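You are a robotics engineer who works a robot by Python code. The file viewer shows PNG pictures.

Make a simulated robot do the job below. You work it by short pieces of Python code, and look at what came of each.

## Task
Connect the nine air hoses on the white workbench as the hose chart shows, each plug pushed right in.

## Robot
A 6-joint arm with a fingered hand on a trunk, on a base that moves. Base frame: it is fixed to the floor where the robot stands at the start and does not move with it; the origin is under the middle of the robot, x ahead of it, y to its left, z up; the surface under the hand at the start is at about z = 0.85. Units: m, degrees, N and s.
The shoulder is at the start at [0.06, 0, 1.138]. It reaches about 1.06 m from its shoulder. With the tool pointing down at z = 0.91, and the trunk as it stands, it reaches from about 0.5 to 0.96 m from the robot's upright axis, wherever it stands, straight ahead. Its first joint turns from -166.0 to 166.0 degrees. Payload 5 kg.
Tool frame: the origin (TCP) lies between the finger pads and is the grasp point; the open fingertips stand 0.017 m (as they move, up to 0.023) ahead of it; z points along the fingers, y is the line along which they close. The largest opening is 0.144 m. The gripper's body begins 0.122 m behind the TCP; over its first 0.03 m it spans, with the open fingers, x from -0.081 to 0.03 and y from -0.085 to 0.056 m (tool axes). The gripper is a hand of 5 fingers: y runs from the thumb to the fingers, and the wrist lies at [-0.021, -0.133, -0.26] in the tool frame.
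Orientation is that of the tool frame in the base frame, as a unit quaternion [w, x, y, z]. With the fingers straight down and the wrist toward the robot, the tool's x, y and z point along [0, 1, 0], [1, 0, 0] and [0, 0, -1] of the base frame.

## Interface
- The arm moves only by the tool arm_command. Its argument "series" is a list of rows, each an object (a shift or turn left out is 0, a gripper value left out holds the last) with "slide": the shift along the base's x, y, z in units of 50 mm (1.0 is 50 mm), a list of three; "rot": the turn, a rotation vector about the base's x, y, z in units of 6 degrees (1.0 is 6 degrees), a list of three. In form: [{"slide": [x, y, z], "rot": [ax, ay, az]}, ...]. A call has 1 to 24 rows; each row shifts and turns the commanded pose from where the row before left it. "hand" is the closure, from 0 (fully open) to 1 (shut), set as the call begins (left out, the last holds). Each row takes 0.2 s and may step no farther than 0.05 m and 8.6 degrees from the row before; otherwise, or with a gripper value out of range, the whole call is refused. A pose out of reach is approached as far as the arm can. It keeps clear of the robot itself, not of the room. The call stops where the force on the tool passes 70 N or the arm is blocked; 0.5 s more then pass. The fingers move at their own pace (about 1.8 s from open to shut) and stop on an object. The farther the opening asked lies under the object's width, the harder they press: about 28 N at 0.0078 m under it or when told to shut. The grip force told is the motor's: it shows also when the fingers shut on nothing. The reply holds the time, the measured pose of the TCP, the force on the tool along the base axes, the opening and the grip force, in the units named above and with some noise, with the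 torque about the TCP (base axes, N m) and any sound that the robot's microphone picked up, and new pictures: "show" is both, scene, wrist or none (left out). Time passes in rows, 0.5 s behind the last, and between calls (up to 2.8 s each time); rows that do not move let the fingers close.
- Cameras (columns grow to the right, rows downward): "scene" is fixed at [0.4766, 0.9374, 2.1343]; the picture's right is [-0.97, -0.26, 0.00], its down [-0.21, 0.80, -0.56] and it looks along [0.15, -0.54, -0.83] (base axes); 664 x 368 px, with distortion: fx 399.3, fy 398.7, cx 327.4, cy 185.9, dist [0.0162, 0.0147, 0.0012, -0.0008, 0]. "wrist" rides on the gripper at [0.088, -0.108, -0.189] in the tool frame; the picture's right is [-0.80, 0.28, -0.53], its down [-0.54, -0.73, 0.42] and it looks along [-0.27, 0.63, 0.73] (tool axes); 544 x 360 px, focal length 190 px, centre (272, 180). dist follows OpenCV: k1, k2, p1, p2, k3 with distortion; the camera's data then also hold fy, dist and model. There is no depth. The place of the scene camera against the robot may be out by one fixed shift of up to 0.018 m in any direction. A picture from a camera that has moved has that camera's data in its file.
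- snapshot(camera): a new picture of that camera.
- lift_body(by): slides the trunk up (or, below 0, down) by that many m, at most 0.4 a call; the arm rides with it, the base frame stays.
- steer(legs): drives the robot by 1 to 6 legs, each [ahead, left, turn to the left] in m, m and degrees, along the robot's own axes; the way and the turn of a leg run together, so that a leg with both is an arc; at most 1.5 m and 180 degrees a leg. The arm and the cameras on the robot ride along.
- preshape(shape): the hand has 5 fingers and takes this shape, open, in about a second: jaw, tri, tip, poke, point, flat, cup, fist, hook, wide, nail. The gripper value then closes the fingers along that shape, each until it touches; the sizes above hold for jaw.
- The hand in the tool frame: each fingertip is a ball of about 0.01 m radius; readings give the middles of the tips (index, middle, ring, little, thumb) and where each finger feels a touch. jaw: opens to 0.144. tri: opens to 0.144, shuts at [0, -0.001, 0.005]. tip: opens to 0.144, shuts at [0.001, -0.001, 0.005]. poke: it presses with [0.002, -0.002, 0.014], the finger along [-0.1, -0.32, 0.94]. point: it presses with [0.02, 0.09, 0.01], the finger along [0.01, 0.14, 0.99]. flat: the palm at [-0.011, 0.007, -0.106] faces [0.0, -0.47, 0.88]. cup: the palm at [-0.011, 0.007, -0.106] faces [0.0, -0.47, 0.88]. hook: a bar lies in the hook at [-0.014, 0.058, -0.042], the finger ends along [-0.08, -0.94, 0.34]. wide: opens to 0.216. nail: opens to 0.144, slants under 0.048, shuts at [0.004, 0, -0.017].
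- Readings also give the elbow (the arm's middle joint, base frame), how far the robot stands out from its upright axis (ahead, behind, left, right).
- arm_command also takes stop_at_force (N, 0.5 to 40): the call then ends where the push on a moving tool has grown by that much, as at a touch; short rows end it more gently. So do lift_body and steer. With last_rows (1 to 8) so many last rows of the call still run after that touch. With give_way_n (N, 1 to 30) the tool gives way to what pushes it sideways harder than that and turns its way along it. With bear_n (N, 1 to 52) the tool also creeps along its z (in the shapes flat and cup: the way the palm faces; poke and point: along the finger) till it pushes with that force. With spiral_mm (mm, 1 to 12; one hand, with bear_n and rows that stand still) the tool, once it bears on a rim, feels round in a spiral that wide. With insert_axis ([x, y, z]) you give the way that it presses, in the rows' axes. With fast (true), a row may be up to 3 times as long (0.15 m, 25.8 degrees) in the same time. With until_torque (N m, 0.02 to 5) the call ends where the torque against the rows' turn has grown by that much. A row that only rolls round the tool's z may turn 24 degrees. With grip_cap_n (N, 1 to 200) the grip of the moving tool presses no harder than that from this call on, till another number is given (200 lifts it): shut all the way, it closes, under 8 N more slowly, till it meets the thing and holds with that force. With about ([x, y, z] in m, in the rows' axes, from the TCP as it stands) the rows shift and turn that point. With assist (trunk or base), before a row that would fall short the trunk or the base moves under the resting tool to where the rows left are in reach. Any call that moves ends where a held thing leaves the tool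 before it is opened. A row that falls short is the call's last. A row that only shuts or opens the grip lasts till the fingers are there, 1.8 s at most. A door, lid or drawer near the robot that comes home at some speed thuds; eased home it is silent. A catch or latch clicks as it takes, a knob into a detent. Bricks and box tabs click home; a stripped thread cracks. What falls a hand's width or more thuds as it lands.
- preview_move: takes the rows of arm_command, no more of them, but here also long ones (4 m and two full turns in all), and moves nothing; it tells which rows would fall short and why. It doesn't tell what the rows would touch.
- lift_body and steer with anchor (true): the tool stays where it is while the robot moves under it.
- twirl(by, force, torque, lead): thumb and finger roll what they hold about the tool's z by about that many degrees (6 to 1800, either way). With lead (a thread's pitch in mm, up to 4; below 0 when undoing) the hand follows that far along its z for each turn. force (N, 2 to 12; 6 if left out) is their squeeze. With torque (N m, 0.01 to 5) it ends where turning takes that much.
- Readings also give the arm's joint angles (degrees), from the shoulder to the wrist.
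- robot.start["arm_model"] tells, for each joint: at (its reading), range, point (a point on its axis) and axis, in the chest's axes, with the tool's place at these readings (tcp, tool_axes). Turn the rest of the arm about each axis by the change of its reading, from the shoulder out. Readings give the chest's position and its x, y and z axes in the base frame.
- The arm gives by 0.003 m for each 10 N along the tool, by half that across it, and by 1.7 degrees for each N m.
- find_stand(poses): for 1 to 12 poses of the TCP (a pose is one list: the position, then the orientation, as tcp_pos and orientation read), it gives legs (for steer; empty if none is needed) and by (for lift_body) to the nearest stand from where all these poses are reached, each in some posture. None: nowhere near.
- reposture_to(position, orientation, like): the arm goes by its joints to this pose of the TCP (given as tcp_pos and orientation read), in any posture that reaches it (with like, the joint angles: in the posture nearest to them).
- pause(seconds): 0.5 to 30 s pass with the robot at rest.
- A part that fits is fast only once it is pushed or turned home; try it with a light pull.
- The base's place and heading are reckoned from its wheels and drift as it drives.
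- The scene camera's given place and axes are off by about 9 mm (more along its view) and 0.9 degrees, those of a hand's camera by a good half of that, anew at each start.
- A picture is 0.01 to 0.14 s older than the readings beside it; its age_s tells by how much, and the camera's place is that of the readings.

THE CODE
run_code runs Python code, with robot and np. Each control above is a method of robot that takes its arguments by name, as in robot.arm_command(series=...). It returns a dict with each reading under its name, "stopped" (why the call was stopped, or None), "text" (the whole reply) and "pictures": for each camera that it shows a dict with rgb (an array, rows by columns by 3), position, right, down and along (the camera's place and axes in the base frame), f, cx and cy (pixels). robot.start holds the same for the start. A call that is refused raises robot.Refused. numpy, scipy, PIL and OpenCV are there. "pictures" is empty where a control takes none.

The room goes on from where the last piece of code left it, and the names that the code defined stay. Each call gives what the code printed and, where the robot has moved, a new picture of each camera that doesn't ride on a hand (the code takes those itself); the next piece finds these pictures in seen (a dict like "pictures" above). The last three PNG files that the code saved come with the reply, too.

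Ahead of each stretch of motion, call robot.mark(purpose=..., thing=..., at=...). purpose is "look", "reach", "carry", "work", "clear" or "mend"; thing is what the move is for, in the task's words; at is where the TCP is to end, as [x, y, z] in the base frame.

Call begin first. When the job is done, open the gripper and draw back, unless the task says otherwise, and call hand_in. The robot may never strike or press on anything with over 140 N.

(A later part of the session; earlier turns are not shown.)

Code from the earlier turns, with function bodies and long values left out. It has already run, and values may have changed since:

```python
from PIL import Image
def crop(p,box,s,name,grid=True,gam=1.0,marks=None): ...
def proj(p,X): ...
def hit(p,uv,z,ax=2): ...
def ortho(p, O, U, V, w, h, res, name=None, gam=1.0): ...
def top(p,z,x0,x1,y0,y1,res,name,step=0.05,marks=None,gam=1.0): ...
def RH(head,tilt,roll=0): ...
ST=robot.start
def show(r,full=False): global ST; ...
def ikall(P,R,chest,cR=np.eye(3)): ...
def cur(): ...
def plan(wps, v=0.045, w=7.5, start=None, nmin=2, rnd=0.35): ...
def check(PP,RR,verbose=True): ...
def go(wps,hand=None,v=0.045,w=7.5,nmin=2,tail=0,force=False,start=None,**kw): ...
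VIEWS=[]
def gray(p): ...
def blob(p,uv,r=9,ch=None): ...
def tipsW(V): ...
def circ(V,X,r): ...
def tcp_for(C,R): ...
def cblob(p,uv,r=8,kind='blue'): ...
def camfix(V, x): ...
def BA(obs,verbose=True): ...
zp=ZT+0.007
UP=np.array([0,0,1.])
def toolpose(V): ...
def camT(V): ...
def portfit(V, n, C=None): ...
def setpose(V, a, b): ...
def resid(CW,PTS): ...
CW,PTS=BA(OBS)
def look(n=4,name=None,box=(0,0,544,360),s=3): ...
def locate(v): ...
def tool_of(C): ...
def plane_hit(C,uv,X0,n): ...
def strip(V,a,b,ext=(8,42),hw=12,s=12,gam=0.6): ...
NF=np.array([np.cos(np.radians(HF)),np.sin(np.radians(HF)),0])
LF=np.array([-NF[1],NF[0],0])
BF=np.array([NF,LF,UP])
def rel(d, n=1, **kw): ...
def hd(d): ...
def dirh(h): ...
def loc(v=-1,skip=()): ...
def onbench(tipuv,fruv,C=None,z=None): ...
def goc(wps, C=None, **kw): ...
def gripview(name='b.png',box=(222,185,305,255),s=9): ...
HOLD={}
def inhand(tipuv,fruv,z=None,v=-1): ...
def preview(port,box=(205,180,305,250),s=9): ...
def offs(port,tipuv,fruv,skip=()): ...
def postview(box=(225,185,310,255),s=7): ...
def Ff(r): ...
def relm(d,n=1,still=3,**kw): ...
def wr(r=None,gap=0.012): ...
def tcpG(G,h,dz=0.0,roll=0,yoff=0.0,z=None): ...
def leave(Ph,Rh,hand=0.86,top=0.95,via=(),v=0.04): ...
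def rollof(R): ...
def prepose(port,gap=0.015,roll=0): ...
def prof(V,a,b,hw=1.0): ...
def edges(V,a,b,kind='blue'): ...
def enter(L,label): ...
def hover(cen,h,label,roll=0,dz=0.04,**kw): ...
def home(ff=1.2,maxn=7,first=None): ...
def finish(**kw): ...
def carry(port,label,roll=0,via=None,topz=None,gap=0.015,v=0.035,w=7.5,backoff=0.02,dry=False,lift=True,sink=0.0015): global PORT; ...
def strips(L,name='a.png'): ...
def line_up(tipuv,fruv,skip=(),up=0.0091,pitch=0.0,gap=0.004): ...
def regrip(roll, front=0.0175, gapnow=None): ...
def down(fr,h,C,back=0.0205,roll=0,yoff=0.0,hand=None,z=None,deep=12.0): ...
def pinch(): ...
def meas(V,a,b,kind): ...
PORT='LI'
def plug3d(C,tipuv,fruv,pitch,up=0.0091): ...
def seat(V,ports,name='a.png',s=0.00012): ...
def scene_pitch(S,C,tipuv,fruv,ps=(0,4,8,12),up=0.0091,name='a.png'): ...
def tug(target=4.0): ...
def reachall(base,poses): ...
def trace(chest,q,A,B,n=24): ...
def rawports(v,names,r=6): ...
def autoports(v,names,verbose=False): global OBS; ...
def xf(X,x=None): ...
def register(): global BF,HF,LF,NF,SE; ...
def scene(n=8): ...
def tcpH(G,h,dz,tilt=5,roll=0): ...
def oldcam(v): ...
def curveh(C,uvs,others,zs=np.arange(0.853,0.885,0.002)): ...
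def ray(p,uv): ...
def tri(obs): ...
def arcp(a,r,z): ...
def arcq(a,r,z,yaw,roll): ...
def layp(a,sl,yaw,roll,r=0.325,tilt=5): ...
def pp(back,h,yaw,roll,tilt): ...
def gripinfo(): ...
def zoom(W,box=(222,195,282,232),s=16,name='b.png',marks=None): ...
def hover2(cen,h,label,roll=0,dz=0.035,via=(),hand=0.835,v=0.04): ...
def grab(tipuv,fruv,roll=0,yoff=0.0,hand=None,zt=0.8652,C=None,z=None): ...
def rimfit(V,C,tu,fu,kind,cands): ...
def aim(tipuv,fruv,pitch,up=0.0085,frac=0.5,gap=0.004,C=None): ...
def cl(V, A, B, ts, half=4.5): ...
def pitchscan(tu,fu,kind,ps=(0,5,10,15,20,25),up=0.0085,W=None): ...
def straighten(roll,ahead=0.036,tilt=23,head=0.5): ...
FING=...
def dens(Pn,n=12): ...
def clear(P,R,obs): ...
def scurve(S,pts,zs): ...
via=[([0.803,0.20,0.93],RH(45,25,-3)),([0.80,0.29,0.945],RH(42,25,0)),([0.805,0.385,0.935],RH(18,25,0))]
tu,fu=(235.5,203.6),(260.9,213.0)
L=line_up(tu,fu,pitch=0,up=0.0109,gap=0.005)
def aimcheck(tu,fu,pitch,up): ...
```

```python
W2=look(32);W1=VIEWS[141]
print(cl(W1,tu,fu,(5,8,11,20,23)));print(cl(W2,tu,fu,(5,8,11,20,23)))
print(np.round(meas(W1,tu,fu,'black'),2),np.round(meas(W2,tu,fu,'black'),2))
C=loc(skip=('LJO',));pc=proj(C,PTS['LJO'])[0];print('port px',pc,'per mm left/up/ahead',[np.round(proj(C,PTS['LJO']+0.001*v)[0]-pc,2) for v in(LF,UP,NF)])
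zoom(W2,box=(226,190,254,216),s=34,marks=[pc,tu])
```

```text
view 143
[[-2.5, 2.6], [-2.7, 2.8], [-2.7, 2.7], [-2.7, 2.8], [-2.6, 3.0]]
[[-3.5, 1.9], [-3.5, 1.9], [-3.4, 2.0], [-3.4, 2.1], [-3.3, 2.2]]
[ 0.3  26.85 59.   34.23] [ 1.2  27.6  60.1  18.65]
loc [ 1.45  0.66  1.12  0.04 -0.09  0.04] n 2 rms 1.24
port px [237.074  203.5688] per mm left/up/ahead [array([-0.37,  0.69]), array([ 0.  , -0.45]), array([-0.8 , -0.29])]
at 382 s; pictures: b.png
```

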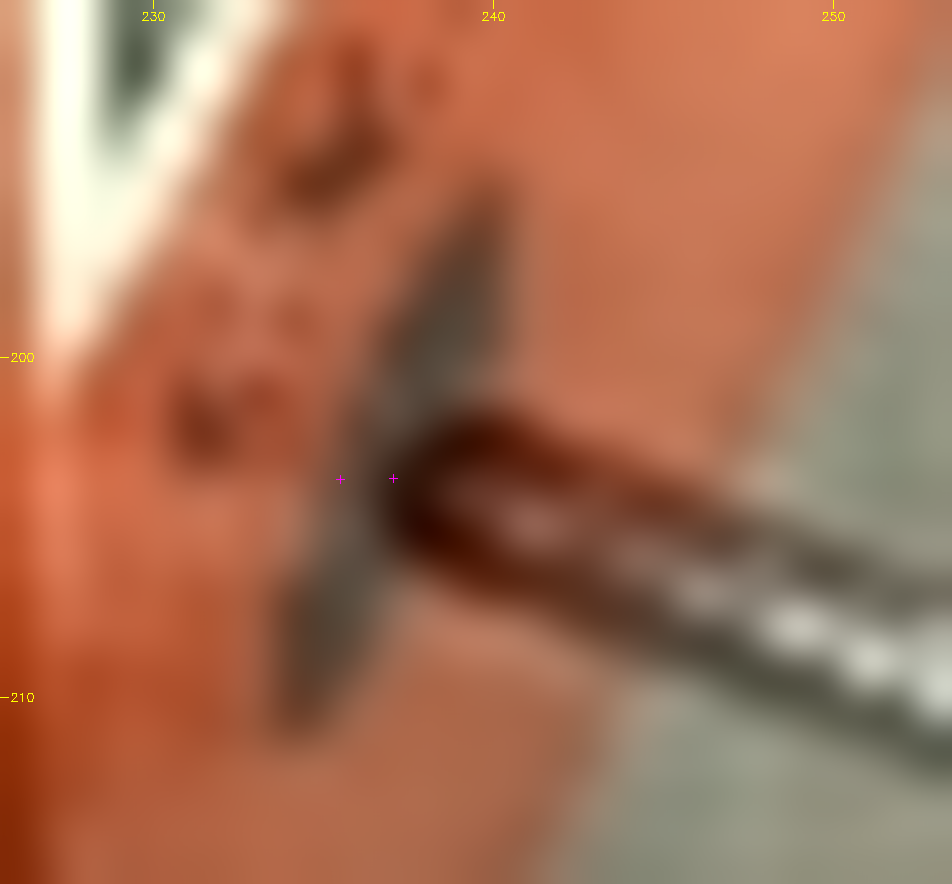

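```python
C138=HOLD['C'];t0,f0=(236.6,203.6),(261.1,212.9)
print('bench',np.round(meas(VIEWS[138],t0,f0,'black'),2),cl(VIEWS[138],t0,f0,(5,8,11,20,23)))
rimfit(VIEWS[138],C138,t0,f0,'black',[('bench',(hit(C138,t0,zp),hit(C138,f0,zp)))])
print('pre',np.round(meas(VIEWS[140],tu,fu,'black'),2))
C=pitchscan((236.8,203.3),(261.9,212.6),'black',ps=(-4,0,4,8,12),up=0.0109,W=W2)
S=scene(32);scene_pitch(S,C,(236.8,203.3),(261.9,212.6),ps=(-4,0,4,8),up=0.0109)
```

```text
bench [-0.2  25.95 57.9  37.35] [[-2.7, 2.8], [-2.8, 2.7], [-2.9, 2.7], [-3.0, 2.6], [-3.1, 2.7]]
edge [-0.35 -0.47 -1.04 -0.95 -0.36  0.02  0.83 -0.1   0.16  0.21] fit [ 0.0053  0.1208 -0.2478]
bench [ 0.0084  0.0007 -0.5729]
pre [ 0.1  26.8  58.9  12.89]
loc [ 1.3   0.73  1.25  0.04 -0.08  0.05] n 3 rms 1.24
-4 len 31.8 dir [ 0.997 -0.038 -0.065] yaw in hand 3.3 tip-port [ 1.5 -2.1 -3.6]
0 len 31.0 dir [1.    0.    0.005] yaw in hand 1.1 tip-port [ 0.6 -0.2 -0.3]
4 len 30.4 dir [0.996 0.038 0.075] yaw in hand -1.1 tip-port [-0.2  1.5  3. ]
8 len 30.0 dir [0.987 0.076 0.144] yaw in hand -3.3 tip-port [-1.   3.3  6.1]
12 len 29.8 dir [0.971 0.113 0.212] yaw in hand -5.4 tip-port [-1.7  5.   9.3]
[ 0.1  26.7  59.   17.19]
edge [-0.22 -0.41 -0.4   0.6   0.35  0.39  0.62 -0.23  0.07 -0.21] fit [-0.0351  0.0265  0.3467]
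-4 [ 0.0144  0.0006 -0.9659]
0 [ 0.0069  0.0011 -0.4697]
4 [-0.0005  0.0017  0.0363]
8 [-0.0078  0.0023  0.5474]
12 [-0.0149  0.0029  1.0587]
-4 [ 0.24  0.34  0.2   0.22  0.44  2.57 -0.89]
0 [ 0.14  0.23  0.1   0.11  0.37  0.94 -0.96]
4 [ 0.08  0.11  0.01  0.02  0.3   0.01 -1.05]
8 [ 0.04 -0.01 -0.08 -0.07  0.22 -0.06 -1.14]
at 382 s; pictures: a.png
```

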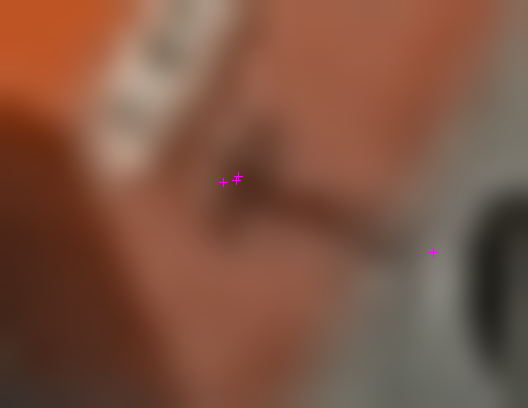

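```python
rel([-0.3,-1.2,-2.3],1)
r=rel([10,0,0.3],4,stop_at_force=4);wr();W=postview(s=6)
```

```text
t 382.4 tcp [0.877, 0.4369, 0.8978] F [-0.4, -0.2, -0.5] T [-0.01, -0.02, 0.04] w 0.0072 gf 12.7 stop None {'touch': [[0.0013, 0.0099, -0.0105], None, None, None, [0.0015, -0.0044, -0.01]]}
t 383.8 tcp [0.8771, 0.4372, 0.8961] F [0.0, 0.0, -1.1] T [0.0, -0.01, 0.04] w 0.007 gf 18.3 stop stopped in row 2: the force on the tool changed by as much as was asked; the commanded pose now lies on the row's line, as far along as the tool got {'touch': [[0.0017, 0.0097, -0.0113], None, None, None, [0.0023, -0.004, -0.0098]]}
F [ 0.   0.  -1.1] M at hole [-0.   -0.06  0.04] r [48.6 -1.7 14.3]
view 144
at 384 s; pictures: scene, b.png
```

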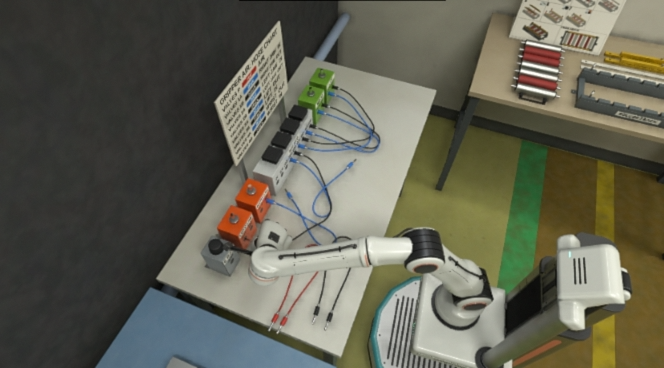

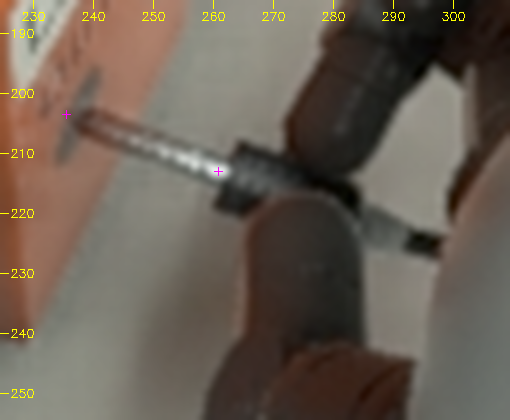

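```python
W3=look(32)
print(cl(W2,tu,fu,(5,8,11,20,23)));print(cl(W3,tu,fu,(5,8,11,20,23)))
print(np.round(meas(W2,(236.8,203.3),(261.9,212.6),'black'),2),np.round(meas(W3,(236.8,203.3),(261.9,212.6),'black'),2))
C=loc(skip=('LJO',));pc=proj(C,PTS['LJO'])[0];print('port px',pc,BF@(PTS[PORT]-tool_of(C)[0])*1000)
for p in(-4,0,4,8): print(p,BF@(plug3d(C,(236.8,203.5),(262.1,212.9),p,0.0109)[0]-PTS[PORT])*1000)
zoom(W3,box=(226,190,254,216),s=34,marks=[pc,tu])
crop(W3,(0,0,544,360),2,'a.png')
print(PTS['LJO'],PTS['LJI'],PTS['AIR'])
```

```text
view 145
[[-3.5, 1.9], [-3.5, 1.9], [-3.4, 2.0], [-3.4, 2.1], [-3.3, 2.2]]
[[-2.9, 2.5], [-2.8, 2.8], [-2.7, 2.7], [-2.8, 2.7], [-3.0, 2.8]]
[ 0.1  26.7  59.   17.19] [-1.3  27.2  59.4  16.32]
loc [ 1.94 -0.22  0.7  -0.03 -0.12  0.04] n 2 rms 1.25
port px [237.5621 204.0439] [43.1302 -0.3197 14.5453]
-4 [ 2.7592 -4.0005 -6.7555]
0 [ 1.9277 -2.1787 -3.4157]
4 [ 1.1229 -0.4154 -0.1833]
8 [0.3361 1.3086 2.9771]
[0.9172 0.4312 0.9104] [0.9126 0.3878 0.9104] [0.9265 0.5174 0.9104]
at 384 s; pictures: b.png, a.png
```

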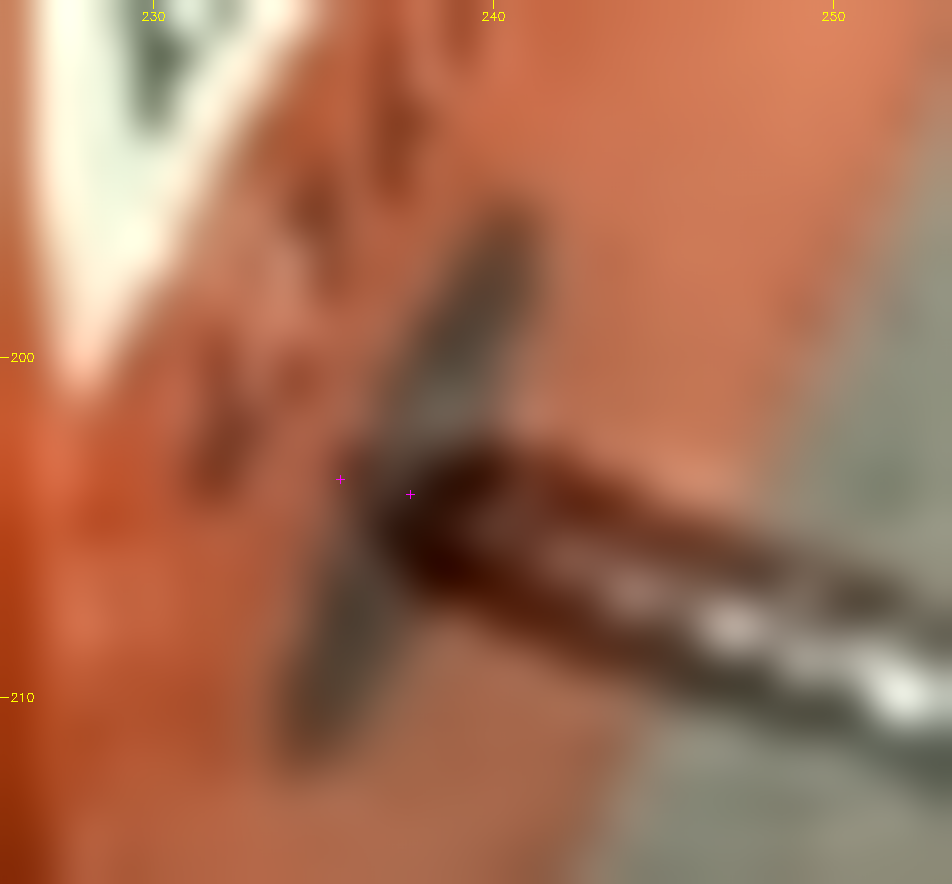

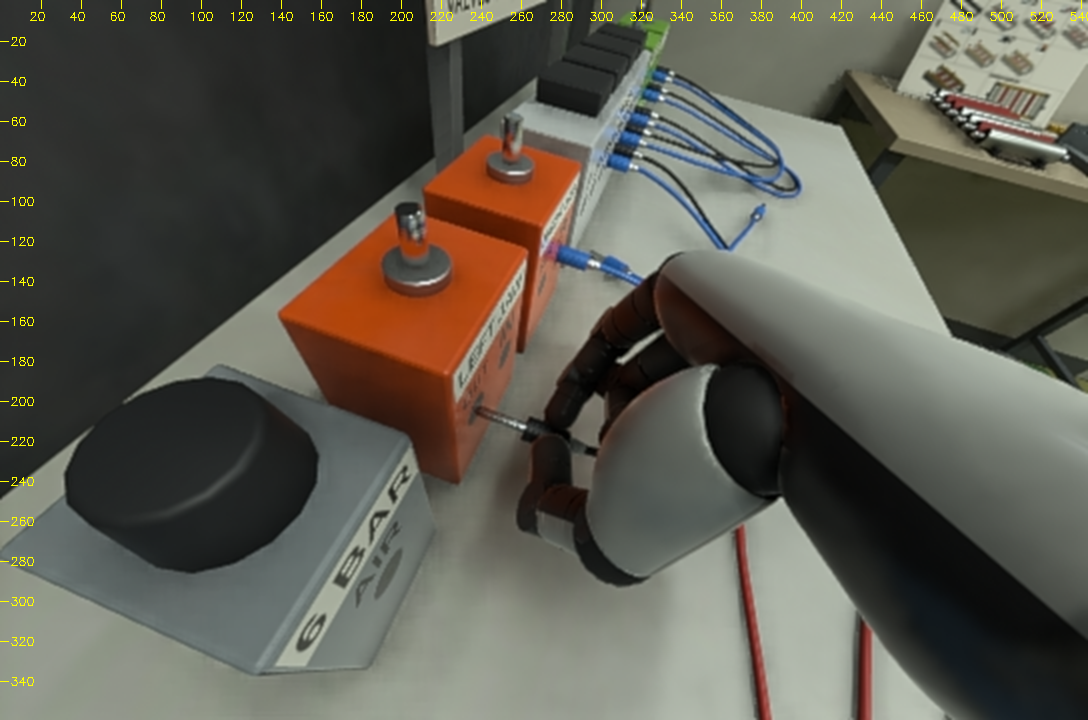

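```python
r=rel([3.5,-0.6,0.8],2);wr()
W=look(12);zoom(W,box=(222,190,282,232),s=14,marks=HOLD['uv'])
```

```text
t 384.7 tcp [0.8767, 0.4362, 0.8986] F [-5.8, 1.5, -0.7] T [-0.02, -0.07, 0.06] w 0.0069 gf 23.6 stop None {'touch': [[-0.0001, 0.0086, -0.0101], None, None, None, [0.0023, -0.0036, -0.0093]]}
F [-5.9  0.9 -0.7] M at hole [-0.   -0.04  0.02] r [48.8 -0.6 11.8]
view 146
at 385 s; pictures: scene, b.png
```

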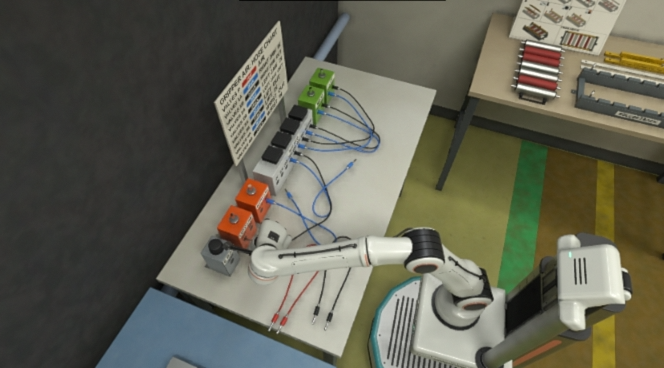

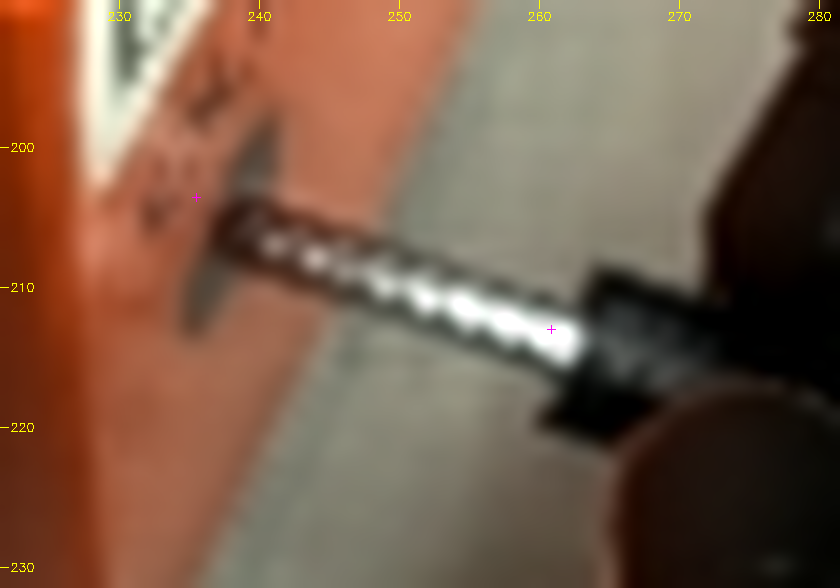

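```python
W=look(32);tu,fu=(236.7,205.2),(262.4,214.3)
C=pitchscan(tu,fu,'black',ps=(4,8,10,12,16),up=0.0105,W=W);print(proj(C,PTS['LJO']))
```

```text
view 147
loc [ 1.34  0.11  0.58 -0.02 -0.07  0.06] n 4 rms 0.97
4 len 30.8 dir [0.996 0.053 0.076] yaw in hand -2.0 tip-port [1.4 0.7 2. ]
8 len 30.5 dir [0.985 0.09  0.145] yaw in hand -4.1 tip-port [0.6 2.4 5.1]
10 len 30.3 dir [0.978 0.108 0.179] yaw in hand -5.2 tip-port [0.2 3.2 6.6]
12 len 30.3 dir [0.969 0.126 0.213] yaw in hand -6.2 tip-port [-0.2  4.   8.2]
16 len 30.3 dir [0.947 0.161 0.279] yaw in hand -8.3 tip-port [-0.9  5.6 11.3]
[-0.   26.9  59.2  25.06]
edge [-0.58 -0.84  0.08  1.78  1.41  1.46  1.55  0.36  0.14 -0.07] fit [-0.103   0.0738  1.3791]
4 [-0.0017  0.0024  0.1208]
8 [-0.0089  0.003   0.6307]
10 [-0.0124  0.0033  0.8855]
12 [-0.0159  0.0036  1.1394]
16 [-0.0226  0.0042  1.6423]
[[238.0767 205.9946]]
at 385 s; pictures: none, as the robot has not moved
```

```python
L=aim(tu,fu,10.5,up=0.0105,frac=0.65,gap=0.004,C=C)
P,R=tool_of(C)
goc([(P-0.004*NF,R),(L[0]-0.003*NF,L[1])],C,v=0.006,w=4)
e=aimcheck(tu,fu,10.5,0.0105)
```

```text
tip-port [-0.2  3.4  7. ] dir [0.976 0.112 0.187] -> [0.997 0.04  0.066]
ik ok True rows 4 end [-17.  34.  65. -73. 103.  95.] maxstep 6.3
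t 386.1 tcp [0.8698, 0.4381, 0.8974] F [-0.5, -0.1, -0.6] T [-0.04, 0.0, 0.06] w 0.0066 gf 12.4 stop None {'touch': [[0.0017, 0.0088, -0.0115], None, None, None, [0.0008, -0.0033, -0.0109]]}
view 148
tip-port [-3.3  2.   0.3]
at 387 s; pictures: scene, b.png
```

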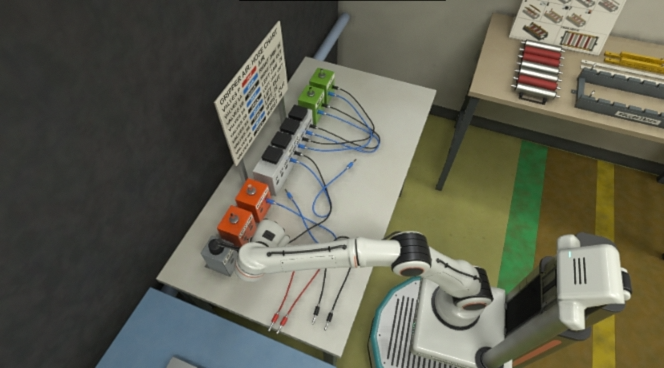

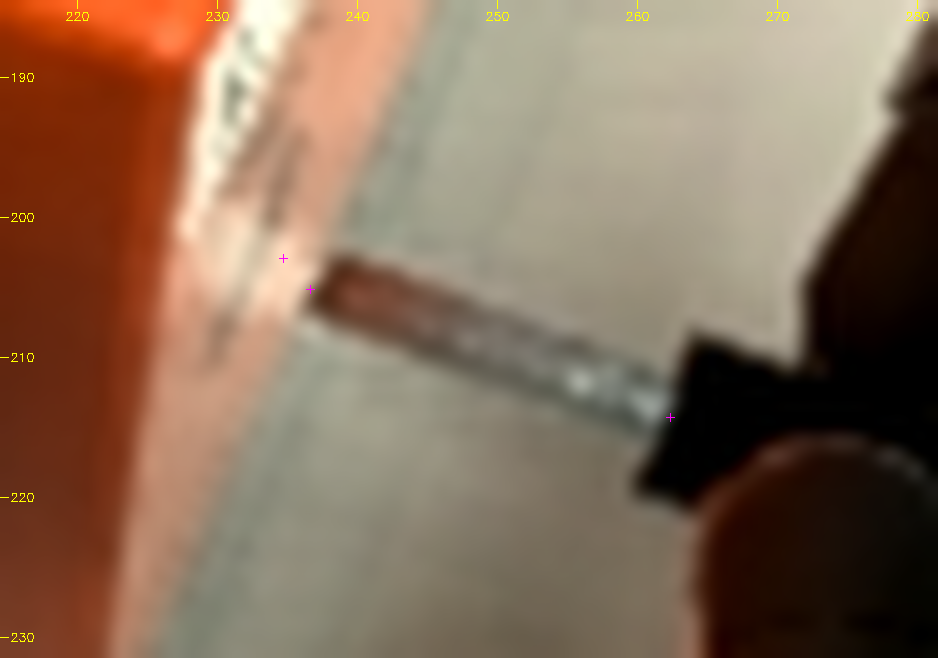

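```python
rel([1.0,-1.2,0.0],1)
r=rel([12,0.3,0.6],4,stop_at_force=4);wr();W=postview(s=6)
```

```text
t 388.0 tcp [0.8715, 0.4365, 0.8966] F [0.4, -0.7, -1.0] T [-0.01, -0.02, 0.05] w 0.0066 gf 12.7 stop None {'touch': [[-0.0003, 0.0093, -0.0097], None, None, None, [0.0018, -0.0049, -0.0099]]}
t 389.6 tcp [0.8755, 0.4355, 0.8955] F [-3.3, -0.1, 0.3] T [0.02, -0.06, -0.01] w 0.007 gf 18.7 stop stopped in row 3: the force on the tool changed by as much as was asked; the commanded pose now lies on the row's line, as far along as the tool got {'touch': [[0.0009, 0.0106, -0.0101], None, None, None, [0.0019, -0.0043, -0.0102]]}
F [-3.3 -0.5  0.3] M at hole [0.02 0.01 0.01] r [50.   0.2 14.9]
view 149
at 393 s; pictures: scene, b.png
```

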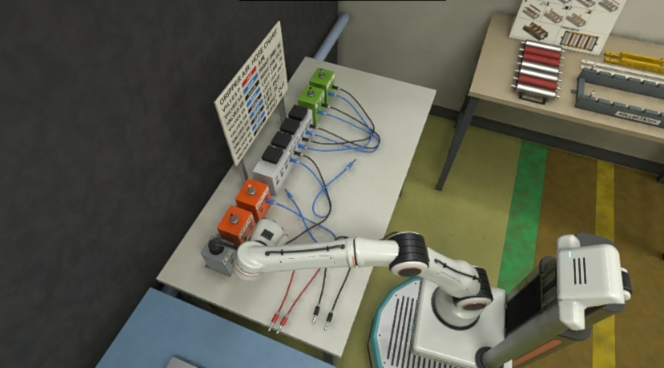

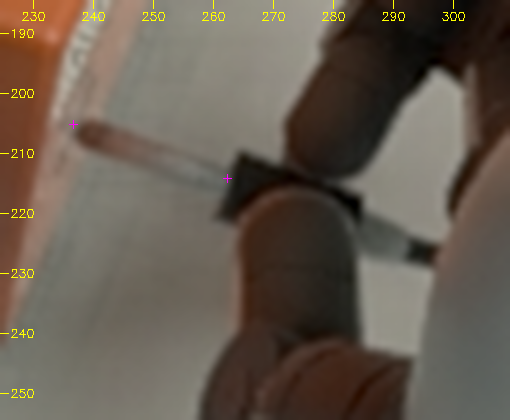

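```python
s=robot.snapshot(camera='wrist');print([k for k in s.keys()]);print(s['text'][:600])
```

```text
['stopped', 'text', 'taken', 'pictures']
taken
at 396 s; pictures: none, as the robot has not moved
```

```python
def ftavg(n=16):
    F=[];T=[];Pp=[]
    global ST
    for i in range(n):
        r=robot.pause(seconds=0.5);ST=r;F.append(r['wrist_force']);T.append(r['torque']);Pp.append(r['tcp_pos'])
    F=np.array(F)@BF.T;T=np.array(T)@BF.T;print('F',np.round(F.mean(0),2),np.round(F.std(0),2),'T',np.round(T.mean(0),4),np.round(T.std(0),3),'P',np.round(BF@(PTS[PORT]-np.mean(Pp,0))*1000,1));return F.mean(0),T.mean(0),np.mean(Pp,0)
c1=ftavg(16);print(ST['text'])
```

```text
F [-0.12 -0.35 -0.24] [0.63 0.46 0.41] T [-0.0018  0.0111  0.035 ] [0.021 0.023 0.017] P [41.6 -0.1 13. ]
t: 414.1
tcp_pos: [0.8759, 0.4358, 0.8974]
orientation: [0.013, 0.984, -0.08, 0.157]
wrist_force: [0.3, 0.0, -0.3]
mean force: [-0.13, -0.14, -0.73]
torque: [0.01, -0.02, 0.01]
gripper_width: 0.0066
finger_force: 13.0
shape: nail
fingertips: [[0.0051, 0.0157, -0.0168], [-0.0119, -0.0026, -0.0834], [-0.0358, -0.0055, -0.0929], [-0.0536, -0.0068, -0.1013], [0.004, -0.0095, -0.0193]]
touch: [[0.0009, 0.0094, -0.0092], -, -, -, [0.0036, -0.0047, -0.01]]
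joint angles: [-16.7, 36.1, 0.0, 61.9, -73.5, 104.1, 93.9]
elbow: [0.4008, 0.4647, 1.1563]
trunk travel left (down, up): [-0.303, 0.287]
robot x, y, heading: [0.1088, 0.397, -0.1]
stands out: [0.82, 0.319, 0.319, 0.319]
chest position: [0.1125, 0.3964, 0.8939]
chest axes: [[1.0, 0.0021, -0.0015], [-0.0021, 1.0, -0.0008], [0.0015, 0.0008, 1.0]]
at 415 s; pictures: scene
```

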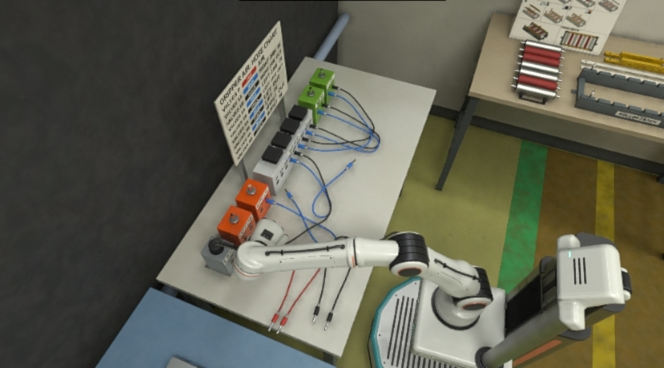

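```python
W=look(48);zoom(W,box=(225,190,305,240),s=12)
def seg(V,a,b,kind):
    e0,f,e3,c=meas(V,a,b,kind);return f-e0,e3-f
def model(C,tip,fr):
    u=(tip-fr)/np.linalg.norm(tip-fr);q=proj(C,[fr+0.03*u,fr,fr-0.036*u]);return np.linalg.norm(q[0]-q[1]),np.linalg.norm(q[1]-q[2])
for v,a,b,k in[(103,(233.2,211.7),(257.8,219.9),'black'),(109,(233.8,210.2),(258.0,218.8),'black'),(110,(231.8,209.6),(257.6,217.1),'black'),(138,(236.6,203.6),(261.1,212.9),'black'),(117,(232.3,208.5),(256.9,216.6),'blue'),(128,(232.3,207.2),(257.6,216.5),'blue')]:
    Cv=camfix(VIEWS[v],CW);print(v,np.round(seg(VIEWS[v],a,b,k),2),np.round(model(Cv,hit(Cv,a,zp),hit(Cv,b,zp)),2))
tu,fu=(236.9,205.3),(262.5,214.5)
print('now',np.round(meas(W,tu,fu,'black'),2),np.round(seg(W,tu,fu,'black'),2),cl(W,tu,fu,(5,8,11,20,23)))
C=camfix(W,CW)
for p in(0,4,8,12,16): print(p,np.round(model(C,*plug3d(C,tu,fu,p,0.0105)),2),np.round(BF@(plug3d(C,tu,fu,p,0.0105)[0]-PTS[PORT])*1000,1))
```

```text
view 150
103 [25.95 32.45] [26.22 32.03]
109 [25.6 32.6] [26.04 31.98]
110 [26.65 32.65] [26.81 32.55]
138 [26.15 31.95] [25.95 32.04]
117 [25.8 32.8] [26.37 32.15]
128 [26.65 32.85] [26.35 32.39]
now [ 0.7  27.25 59.4  19.79] [26.55 32.15] [[-1.7, 3.9], [-1.7, 4.1], [-1.4, 4.4], [-1.3, 1.2], [-1.3, 1.2]]
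0 [26.07 32.  ] [ 3.1 -3.8 -8.1]
4 [26.54 31.82] [ 2.9 -2.1 -4.8]
8 [26.85 31.43] [ 2.6 -0.4 -1.7]
12 [27.01 30.87] [2.4 1.3 1.5]
16 [27.   30.14] [2.1 3.  4.6]
at 432 s; pictures: b.png
```

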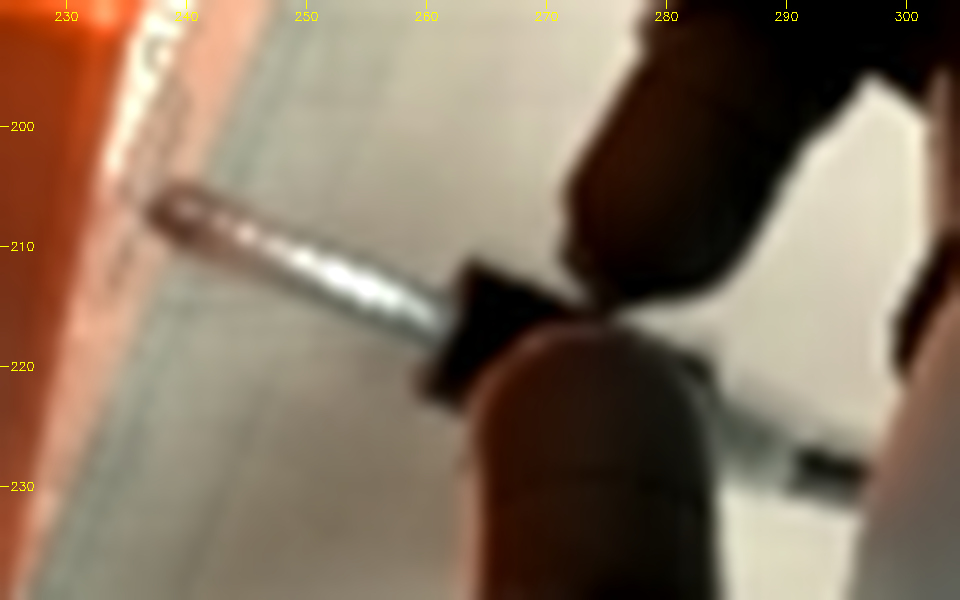

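```python
r=show(robot.pause(seconds=0.5));print(r['fingertips'][0],r['fingertips'][4])
W=look(4);zoom(W,box=(225,190,305,240),s=12)
zoom(VIEWS[149],box=(225,190,305,240),s=12,name='a.png')
```

```text
t 432.4 tcp [0.8759, 0.4357, 0.8974] F [0.9, -0.1, 0.4] T [-0.01, -0.02, 0.06] w 0.0054 gf 12.6 stop None {'mean force': [-0.23, -0.47, -0.48], 'touch': [[-0.0017, 0.0079, -0.0078], None, None, None, [-0.0016, -0.0066, -0.0056]]}
[0.005, 0.0147, -0.0169] [0.0045, -0.0126, -0.0168]
view 151
at 432 s; pictures: scene, b.png, a.png
```

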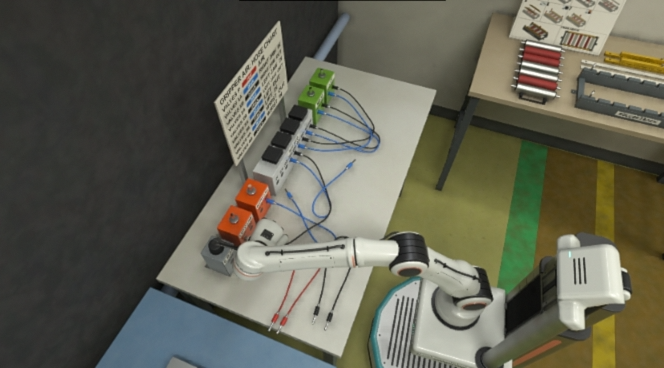

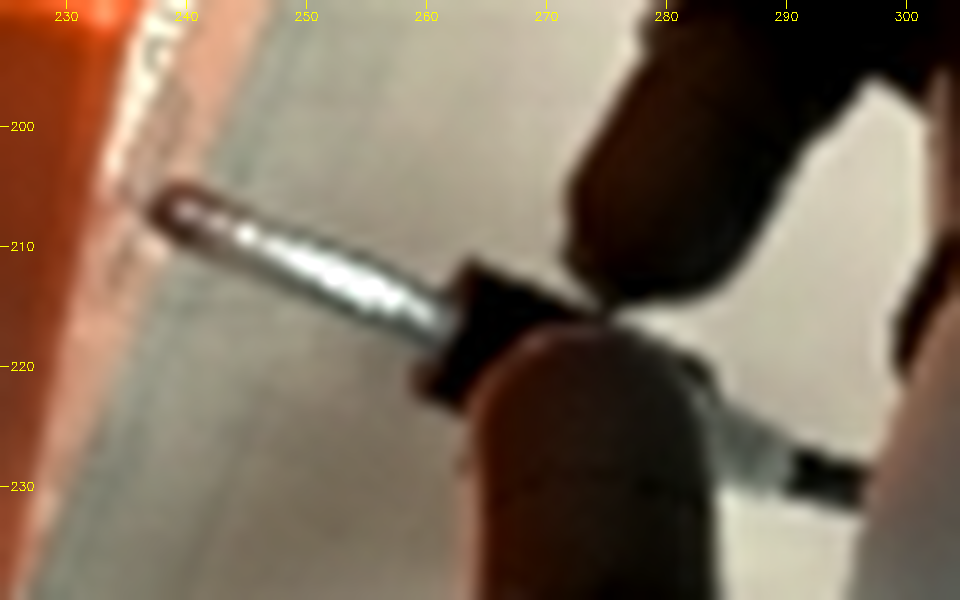

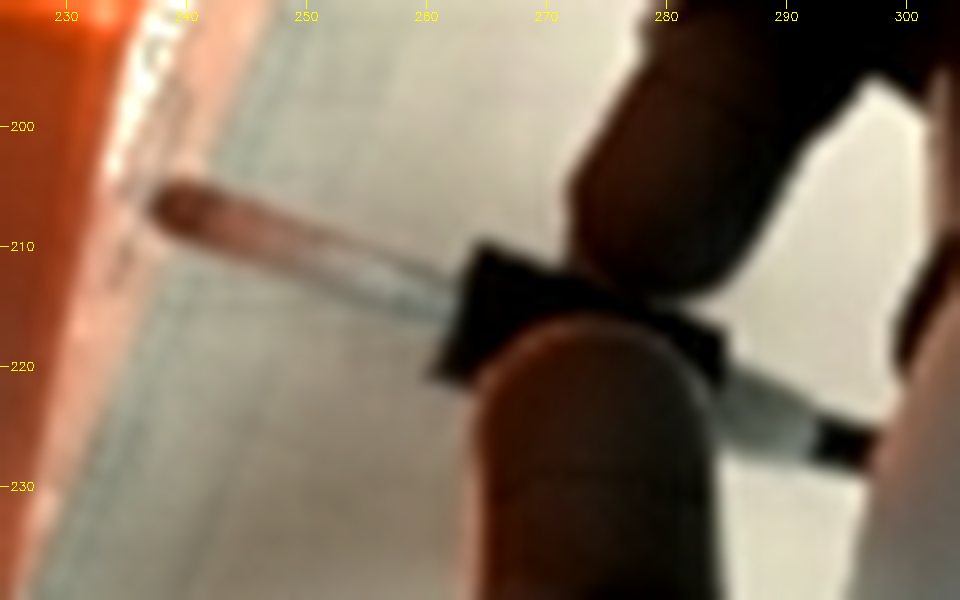

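```python
ims=[]
for v in (127,128,97):
    Cv=camfix(VIEWS[v],CW);row=[]
    for n in ('AIR','LJO','LJI','RJO','RJI'):
        row.append(ortho(Cv,PTS[n]+0.016*LF+0.016*UP,-LF,-UP,0.032,0.032,0.00015))
    ims.append(np.hstack(row))
Image.fromarray(np.vstack(ims)).save('a.png')
```

```text
at 432 s; pictures: a.png
```

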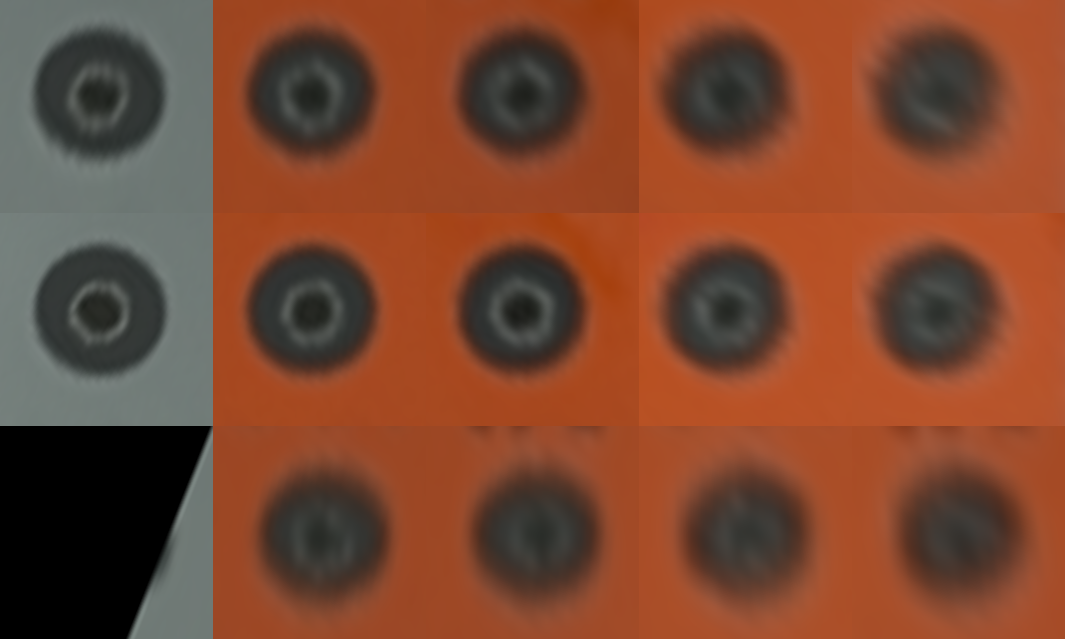

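```python
r=rel([8,0.6,2.6],4,stop_at_force=7);wr();W=look(3);zoom(W,box=(225,190,305,240),s=12)
```

```text
t 434.1 tcp [0.8819, 0.4342, 0.8992] F [-0.4, -0.4, -0.4] T [-0.01, -0.01, 0.0] w 0.0 gf 10.5 stop stopped in row 4: the held thing left the tool; the commanded pose is now the measured one {}
F [-0.4 -0.4 -0.4] M at hole [-0.01 -0.02  0.02] r [43.5  0.8 11.2]
view 152
at 434 s; pictures: scene, b.png
```

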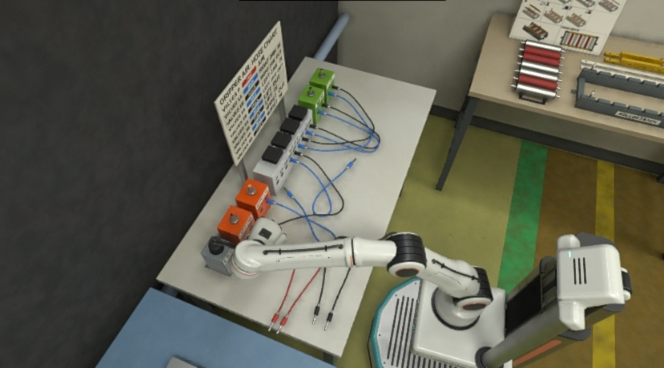

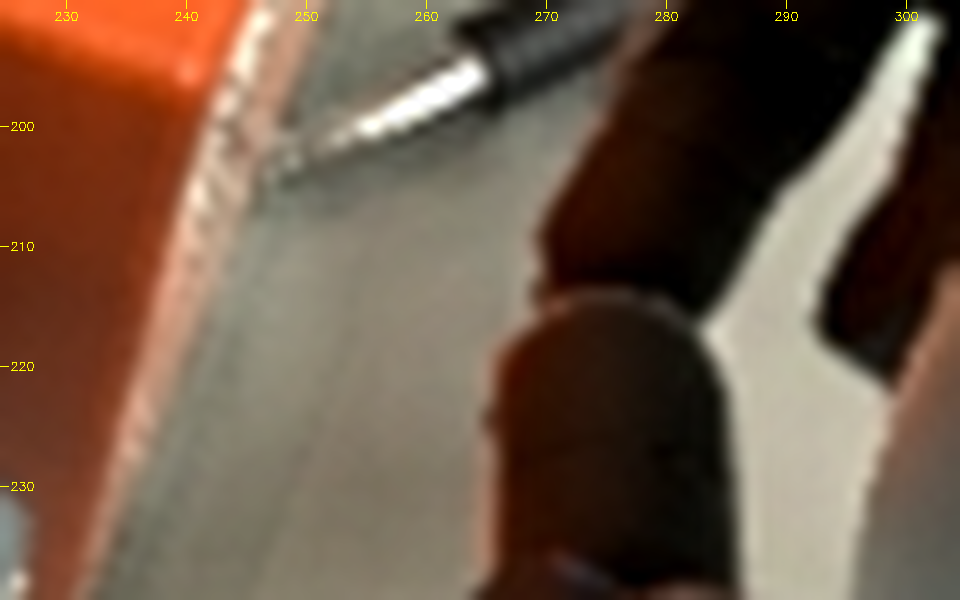

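```python
W=look(8);crop(W,(180,90,400,290),5,'b.png',gam=0.7)
C=camfix(W,CW);fr,h=onbench((246.5,203.8),(264,195.3),C)
S=scene(16);top(S,zp,0.42,0.95,-0.1,0.70,0.0007,'a.png')
```

```text
view 153
tip [0.9147 0.3949 0.859 ] front [0.8921 0.373  0.859 ] len 31.4 heading 44.2
at 434 s; pictures: b.png, a.png
```

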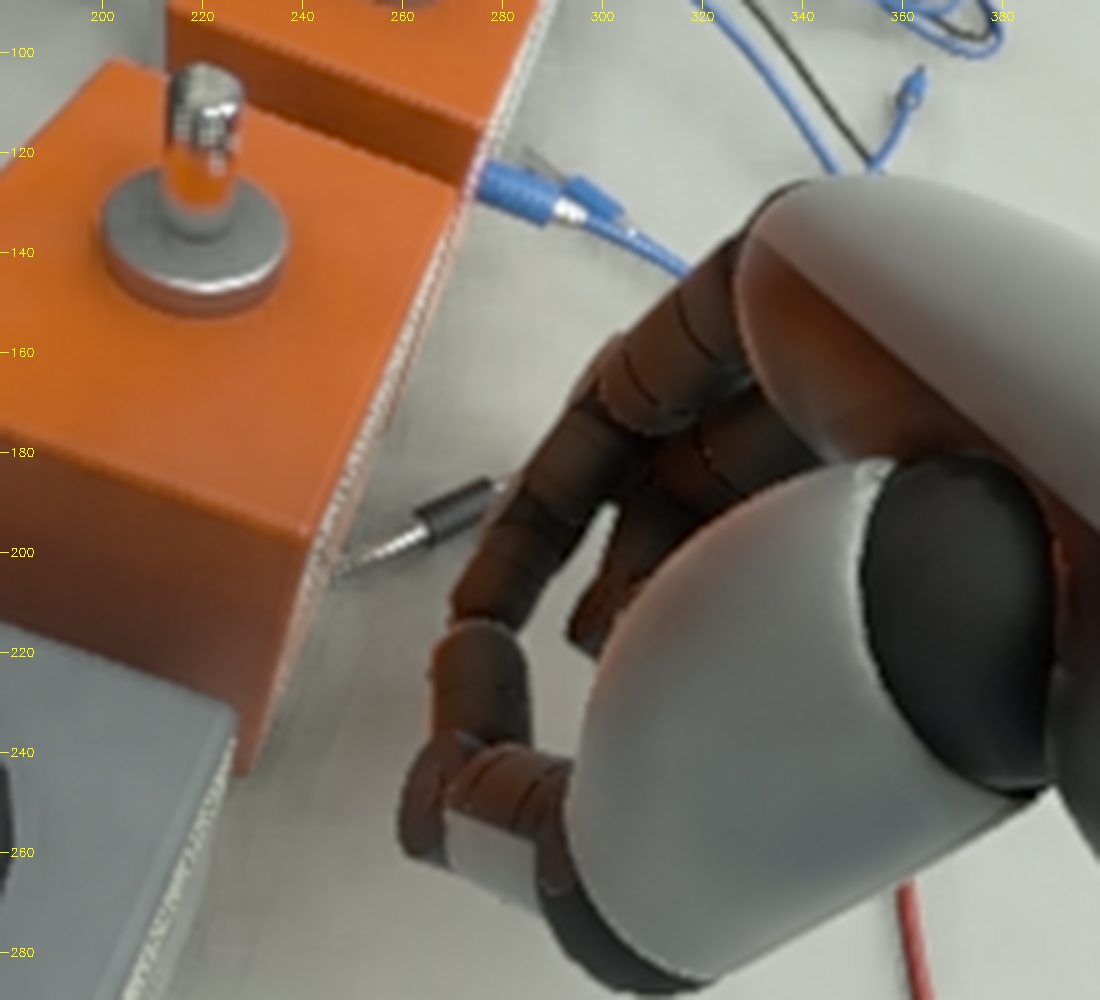

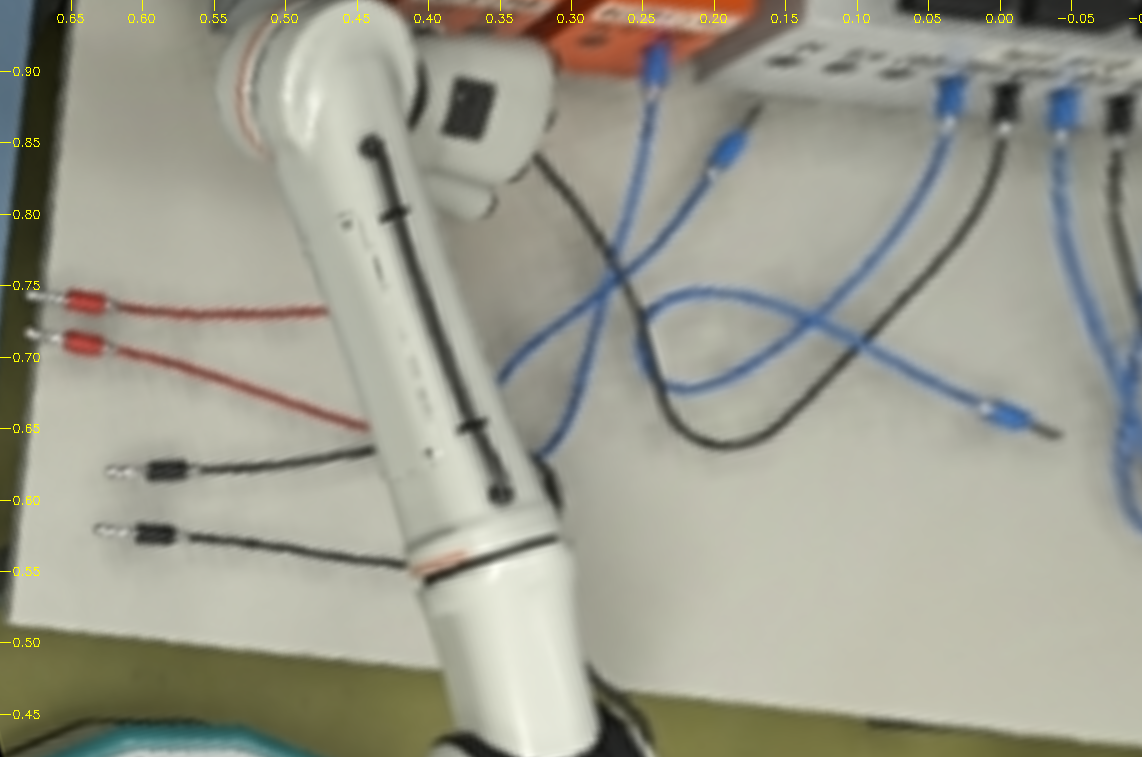

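```python
fr,h=onbench((246.5,203.8),(264,195.3),C,z=0.861)
G=fr-0.016*dirh(h);print(G)
hB=[PTS['RJI']-0.036*NF,PTS['RJI']-0.07*NF+[0,0,-0.002],PTS['RJI']-0.13*NF+[0,0.004,-0.015]];bB=[PTS['RJI'],PTS['RJI']-0.03*NF]
for hh,ro in((0,0),(8,0),(8,-6),(15,-6),(22,-8)):
    P_,R_=tcpG(G,hh,0.002,ro);F=np.vstack([P_+dens(f)/1000@R_.T for f in FING.values()])
    print(hh,ro,clear(P_,R_,[(hB,0.003),(bB,0.007)]),'face',round(float(((PTS['LJI']-F)@NF).min()*1000-10.5),1))
```

```text
tip [0.9147 0.396  0.861 ] front [0.8924 0.3743 0.861 ] len 31.1 heading 44.2
[0.8809 0.3632 0.861 ]
0 0 {'index': [15, 13], 'mid': [14, 29], 'ring': [12, 48], 'little': [14, 71], 'thumb': [106, 102]} face 14.3
8 0 {'index': [14, 10], 'mid': [10, 19], 'ring': [5, 36], 'little': [5, 58], 'thumb': [106, 102]} face 9.6
8 -6 {'index': [21, 17], 'mid': [18, 25], 'ring': [13, 39], 'little': [13, 61], 'thumb': [107, 103]} face 10.1
15 -6 {'index': [23, 17], 'mid': [15, 18], 'ring': [7, 29], 'little': [6, 50], 'thumb': [106, 102]} face 5.5
22 -8 {'index': [28, 20], 'mid': [16, 14], 'ring': [5, 21], 'little': [1, 41], 'thumb': [106, 102]} face 1.4
at 434 s; pictures: none, as the robot has not moved
```

```python
Ph,Rh=tcpG(G,10,0.028,-5)
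robot.mark(purpose='mend',thing='fallen black plug for LEFT JAW OUT',at=[float(x) for x in Ph-[0,0,0.026]])
P,R=cur()
go([(P+[-0.012,-0.025,0.002],RH(-2,23,-2)),(Ph,Rh)],hand=0.80,v=0.025)
W=look(6);C=loc();crop(W,(195,170,335,280),7,'b.png',gam=0.6)
```

```text
ik ok True rows 5 end [ -9.  22.  89. -71.  65. 106.] maxstep 12.2
t 435.6 tcp [0.8845, 0.3605, 0.877] F [0.0, 0.5, 1.4] T [-0.05, 0.0, 0.01] w 0.0268 gf 0.0 stop None {}
view 154
loc [ 1.19  0.19  0.72  0.14  0.   -0.03] n 6 rms 1.35
at 436 s; pictures: scene, b.png
```

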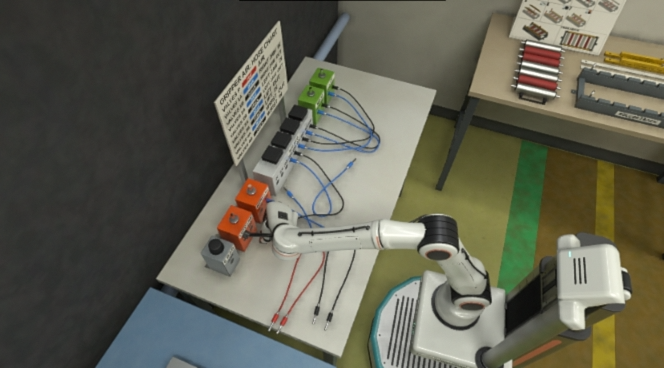

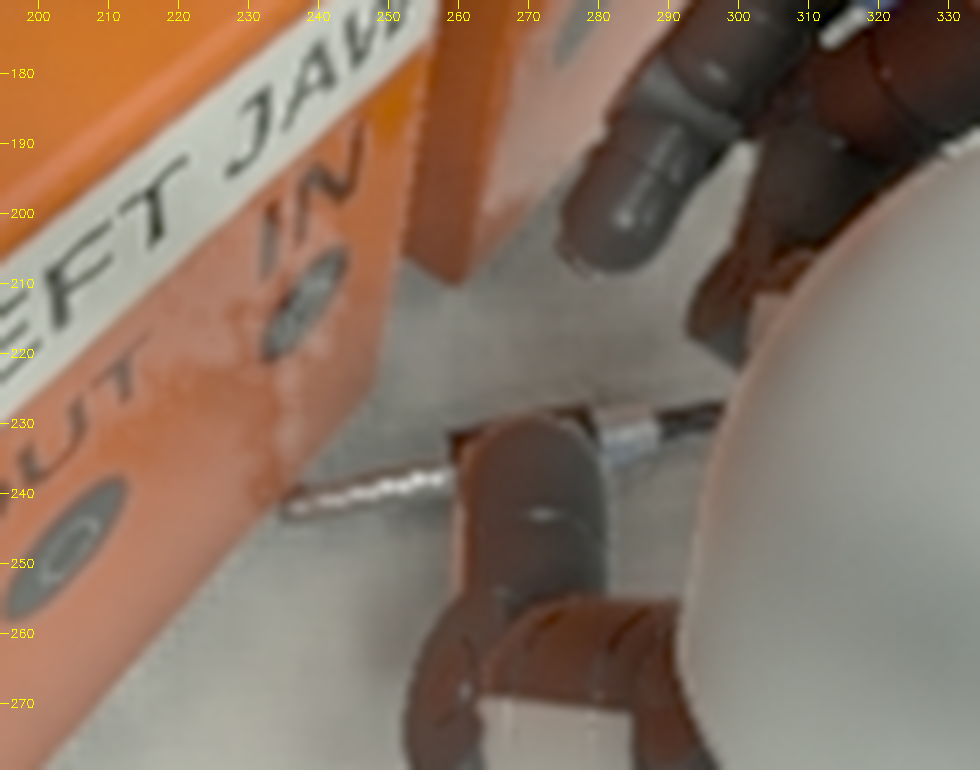

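```python
C153=camfix(VIEWS[153],CW)
for a,b in(((246.5,203.8),(234.2,242.2)),((264,195.3),(259,236.9)),((279,188.2),(280.3,232.4))): print(tri([(C153,a),(C,b)]))
fr,h=onbench((234.2,242.2),(259,236.9),C,z=0.861);G=fr-0.016*dirh(h)
P1,R1=tcpG(G,10,0.0035,-4)
P,R=tool_of(C);print(BF@(P1-P)*1000)
r=goc([(P1,R1)],C,v=0.006,stop_at_force=4);gripinfo()
```

```text
(array([0.9139, 0.3892, 0.8476]), [array([0.1, 0.5]), array([ 0. , -0.7])])
(array([0.891 , 0.3699, 0.8527]), [array([0.2, 0.6]), array([-0. , -0.8])])
(array([0.8703, 0.3542, 0.8597]), [array([0.2, 0.6]), array([-0. , -0.9])])
tip [0.9104 0.3952 0.861 ] front [0.8894 0.3749 0.861 ] len 29.2 heading 44.1
[ -0.8475   1.8386 -25.1214]
ik ok True rows 6 end [ -9.  23.  91. -71.  62. 109.] maxstep 0.7
t 437.3 tcp [0.8863, 0.3641, 0.8511] F [0.2, 1.1, -0.9] T [-0.03, 0.03, -0.01] w 0.0268 gf 0.0 stop None {}
grip: d 49.4 tipz [0.8688 0.8653] gf 0.0
at 437 s; pictures: scene
```

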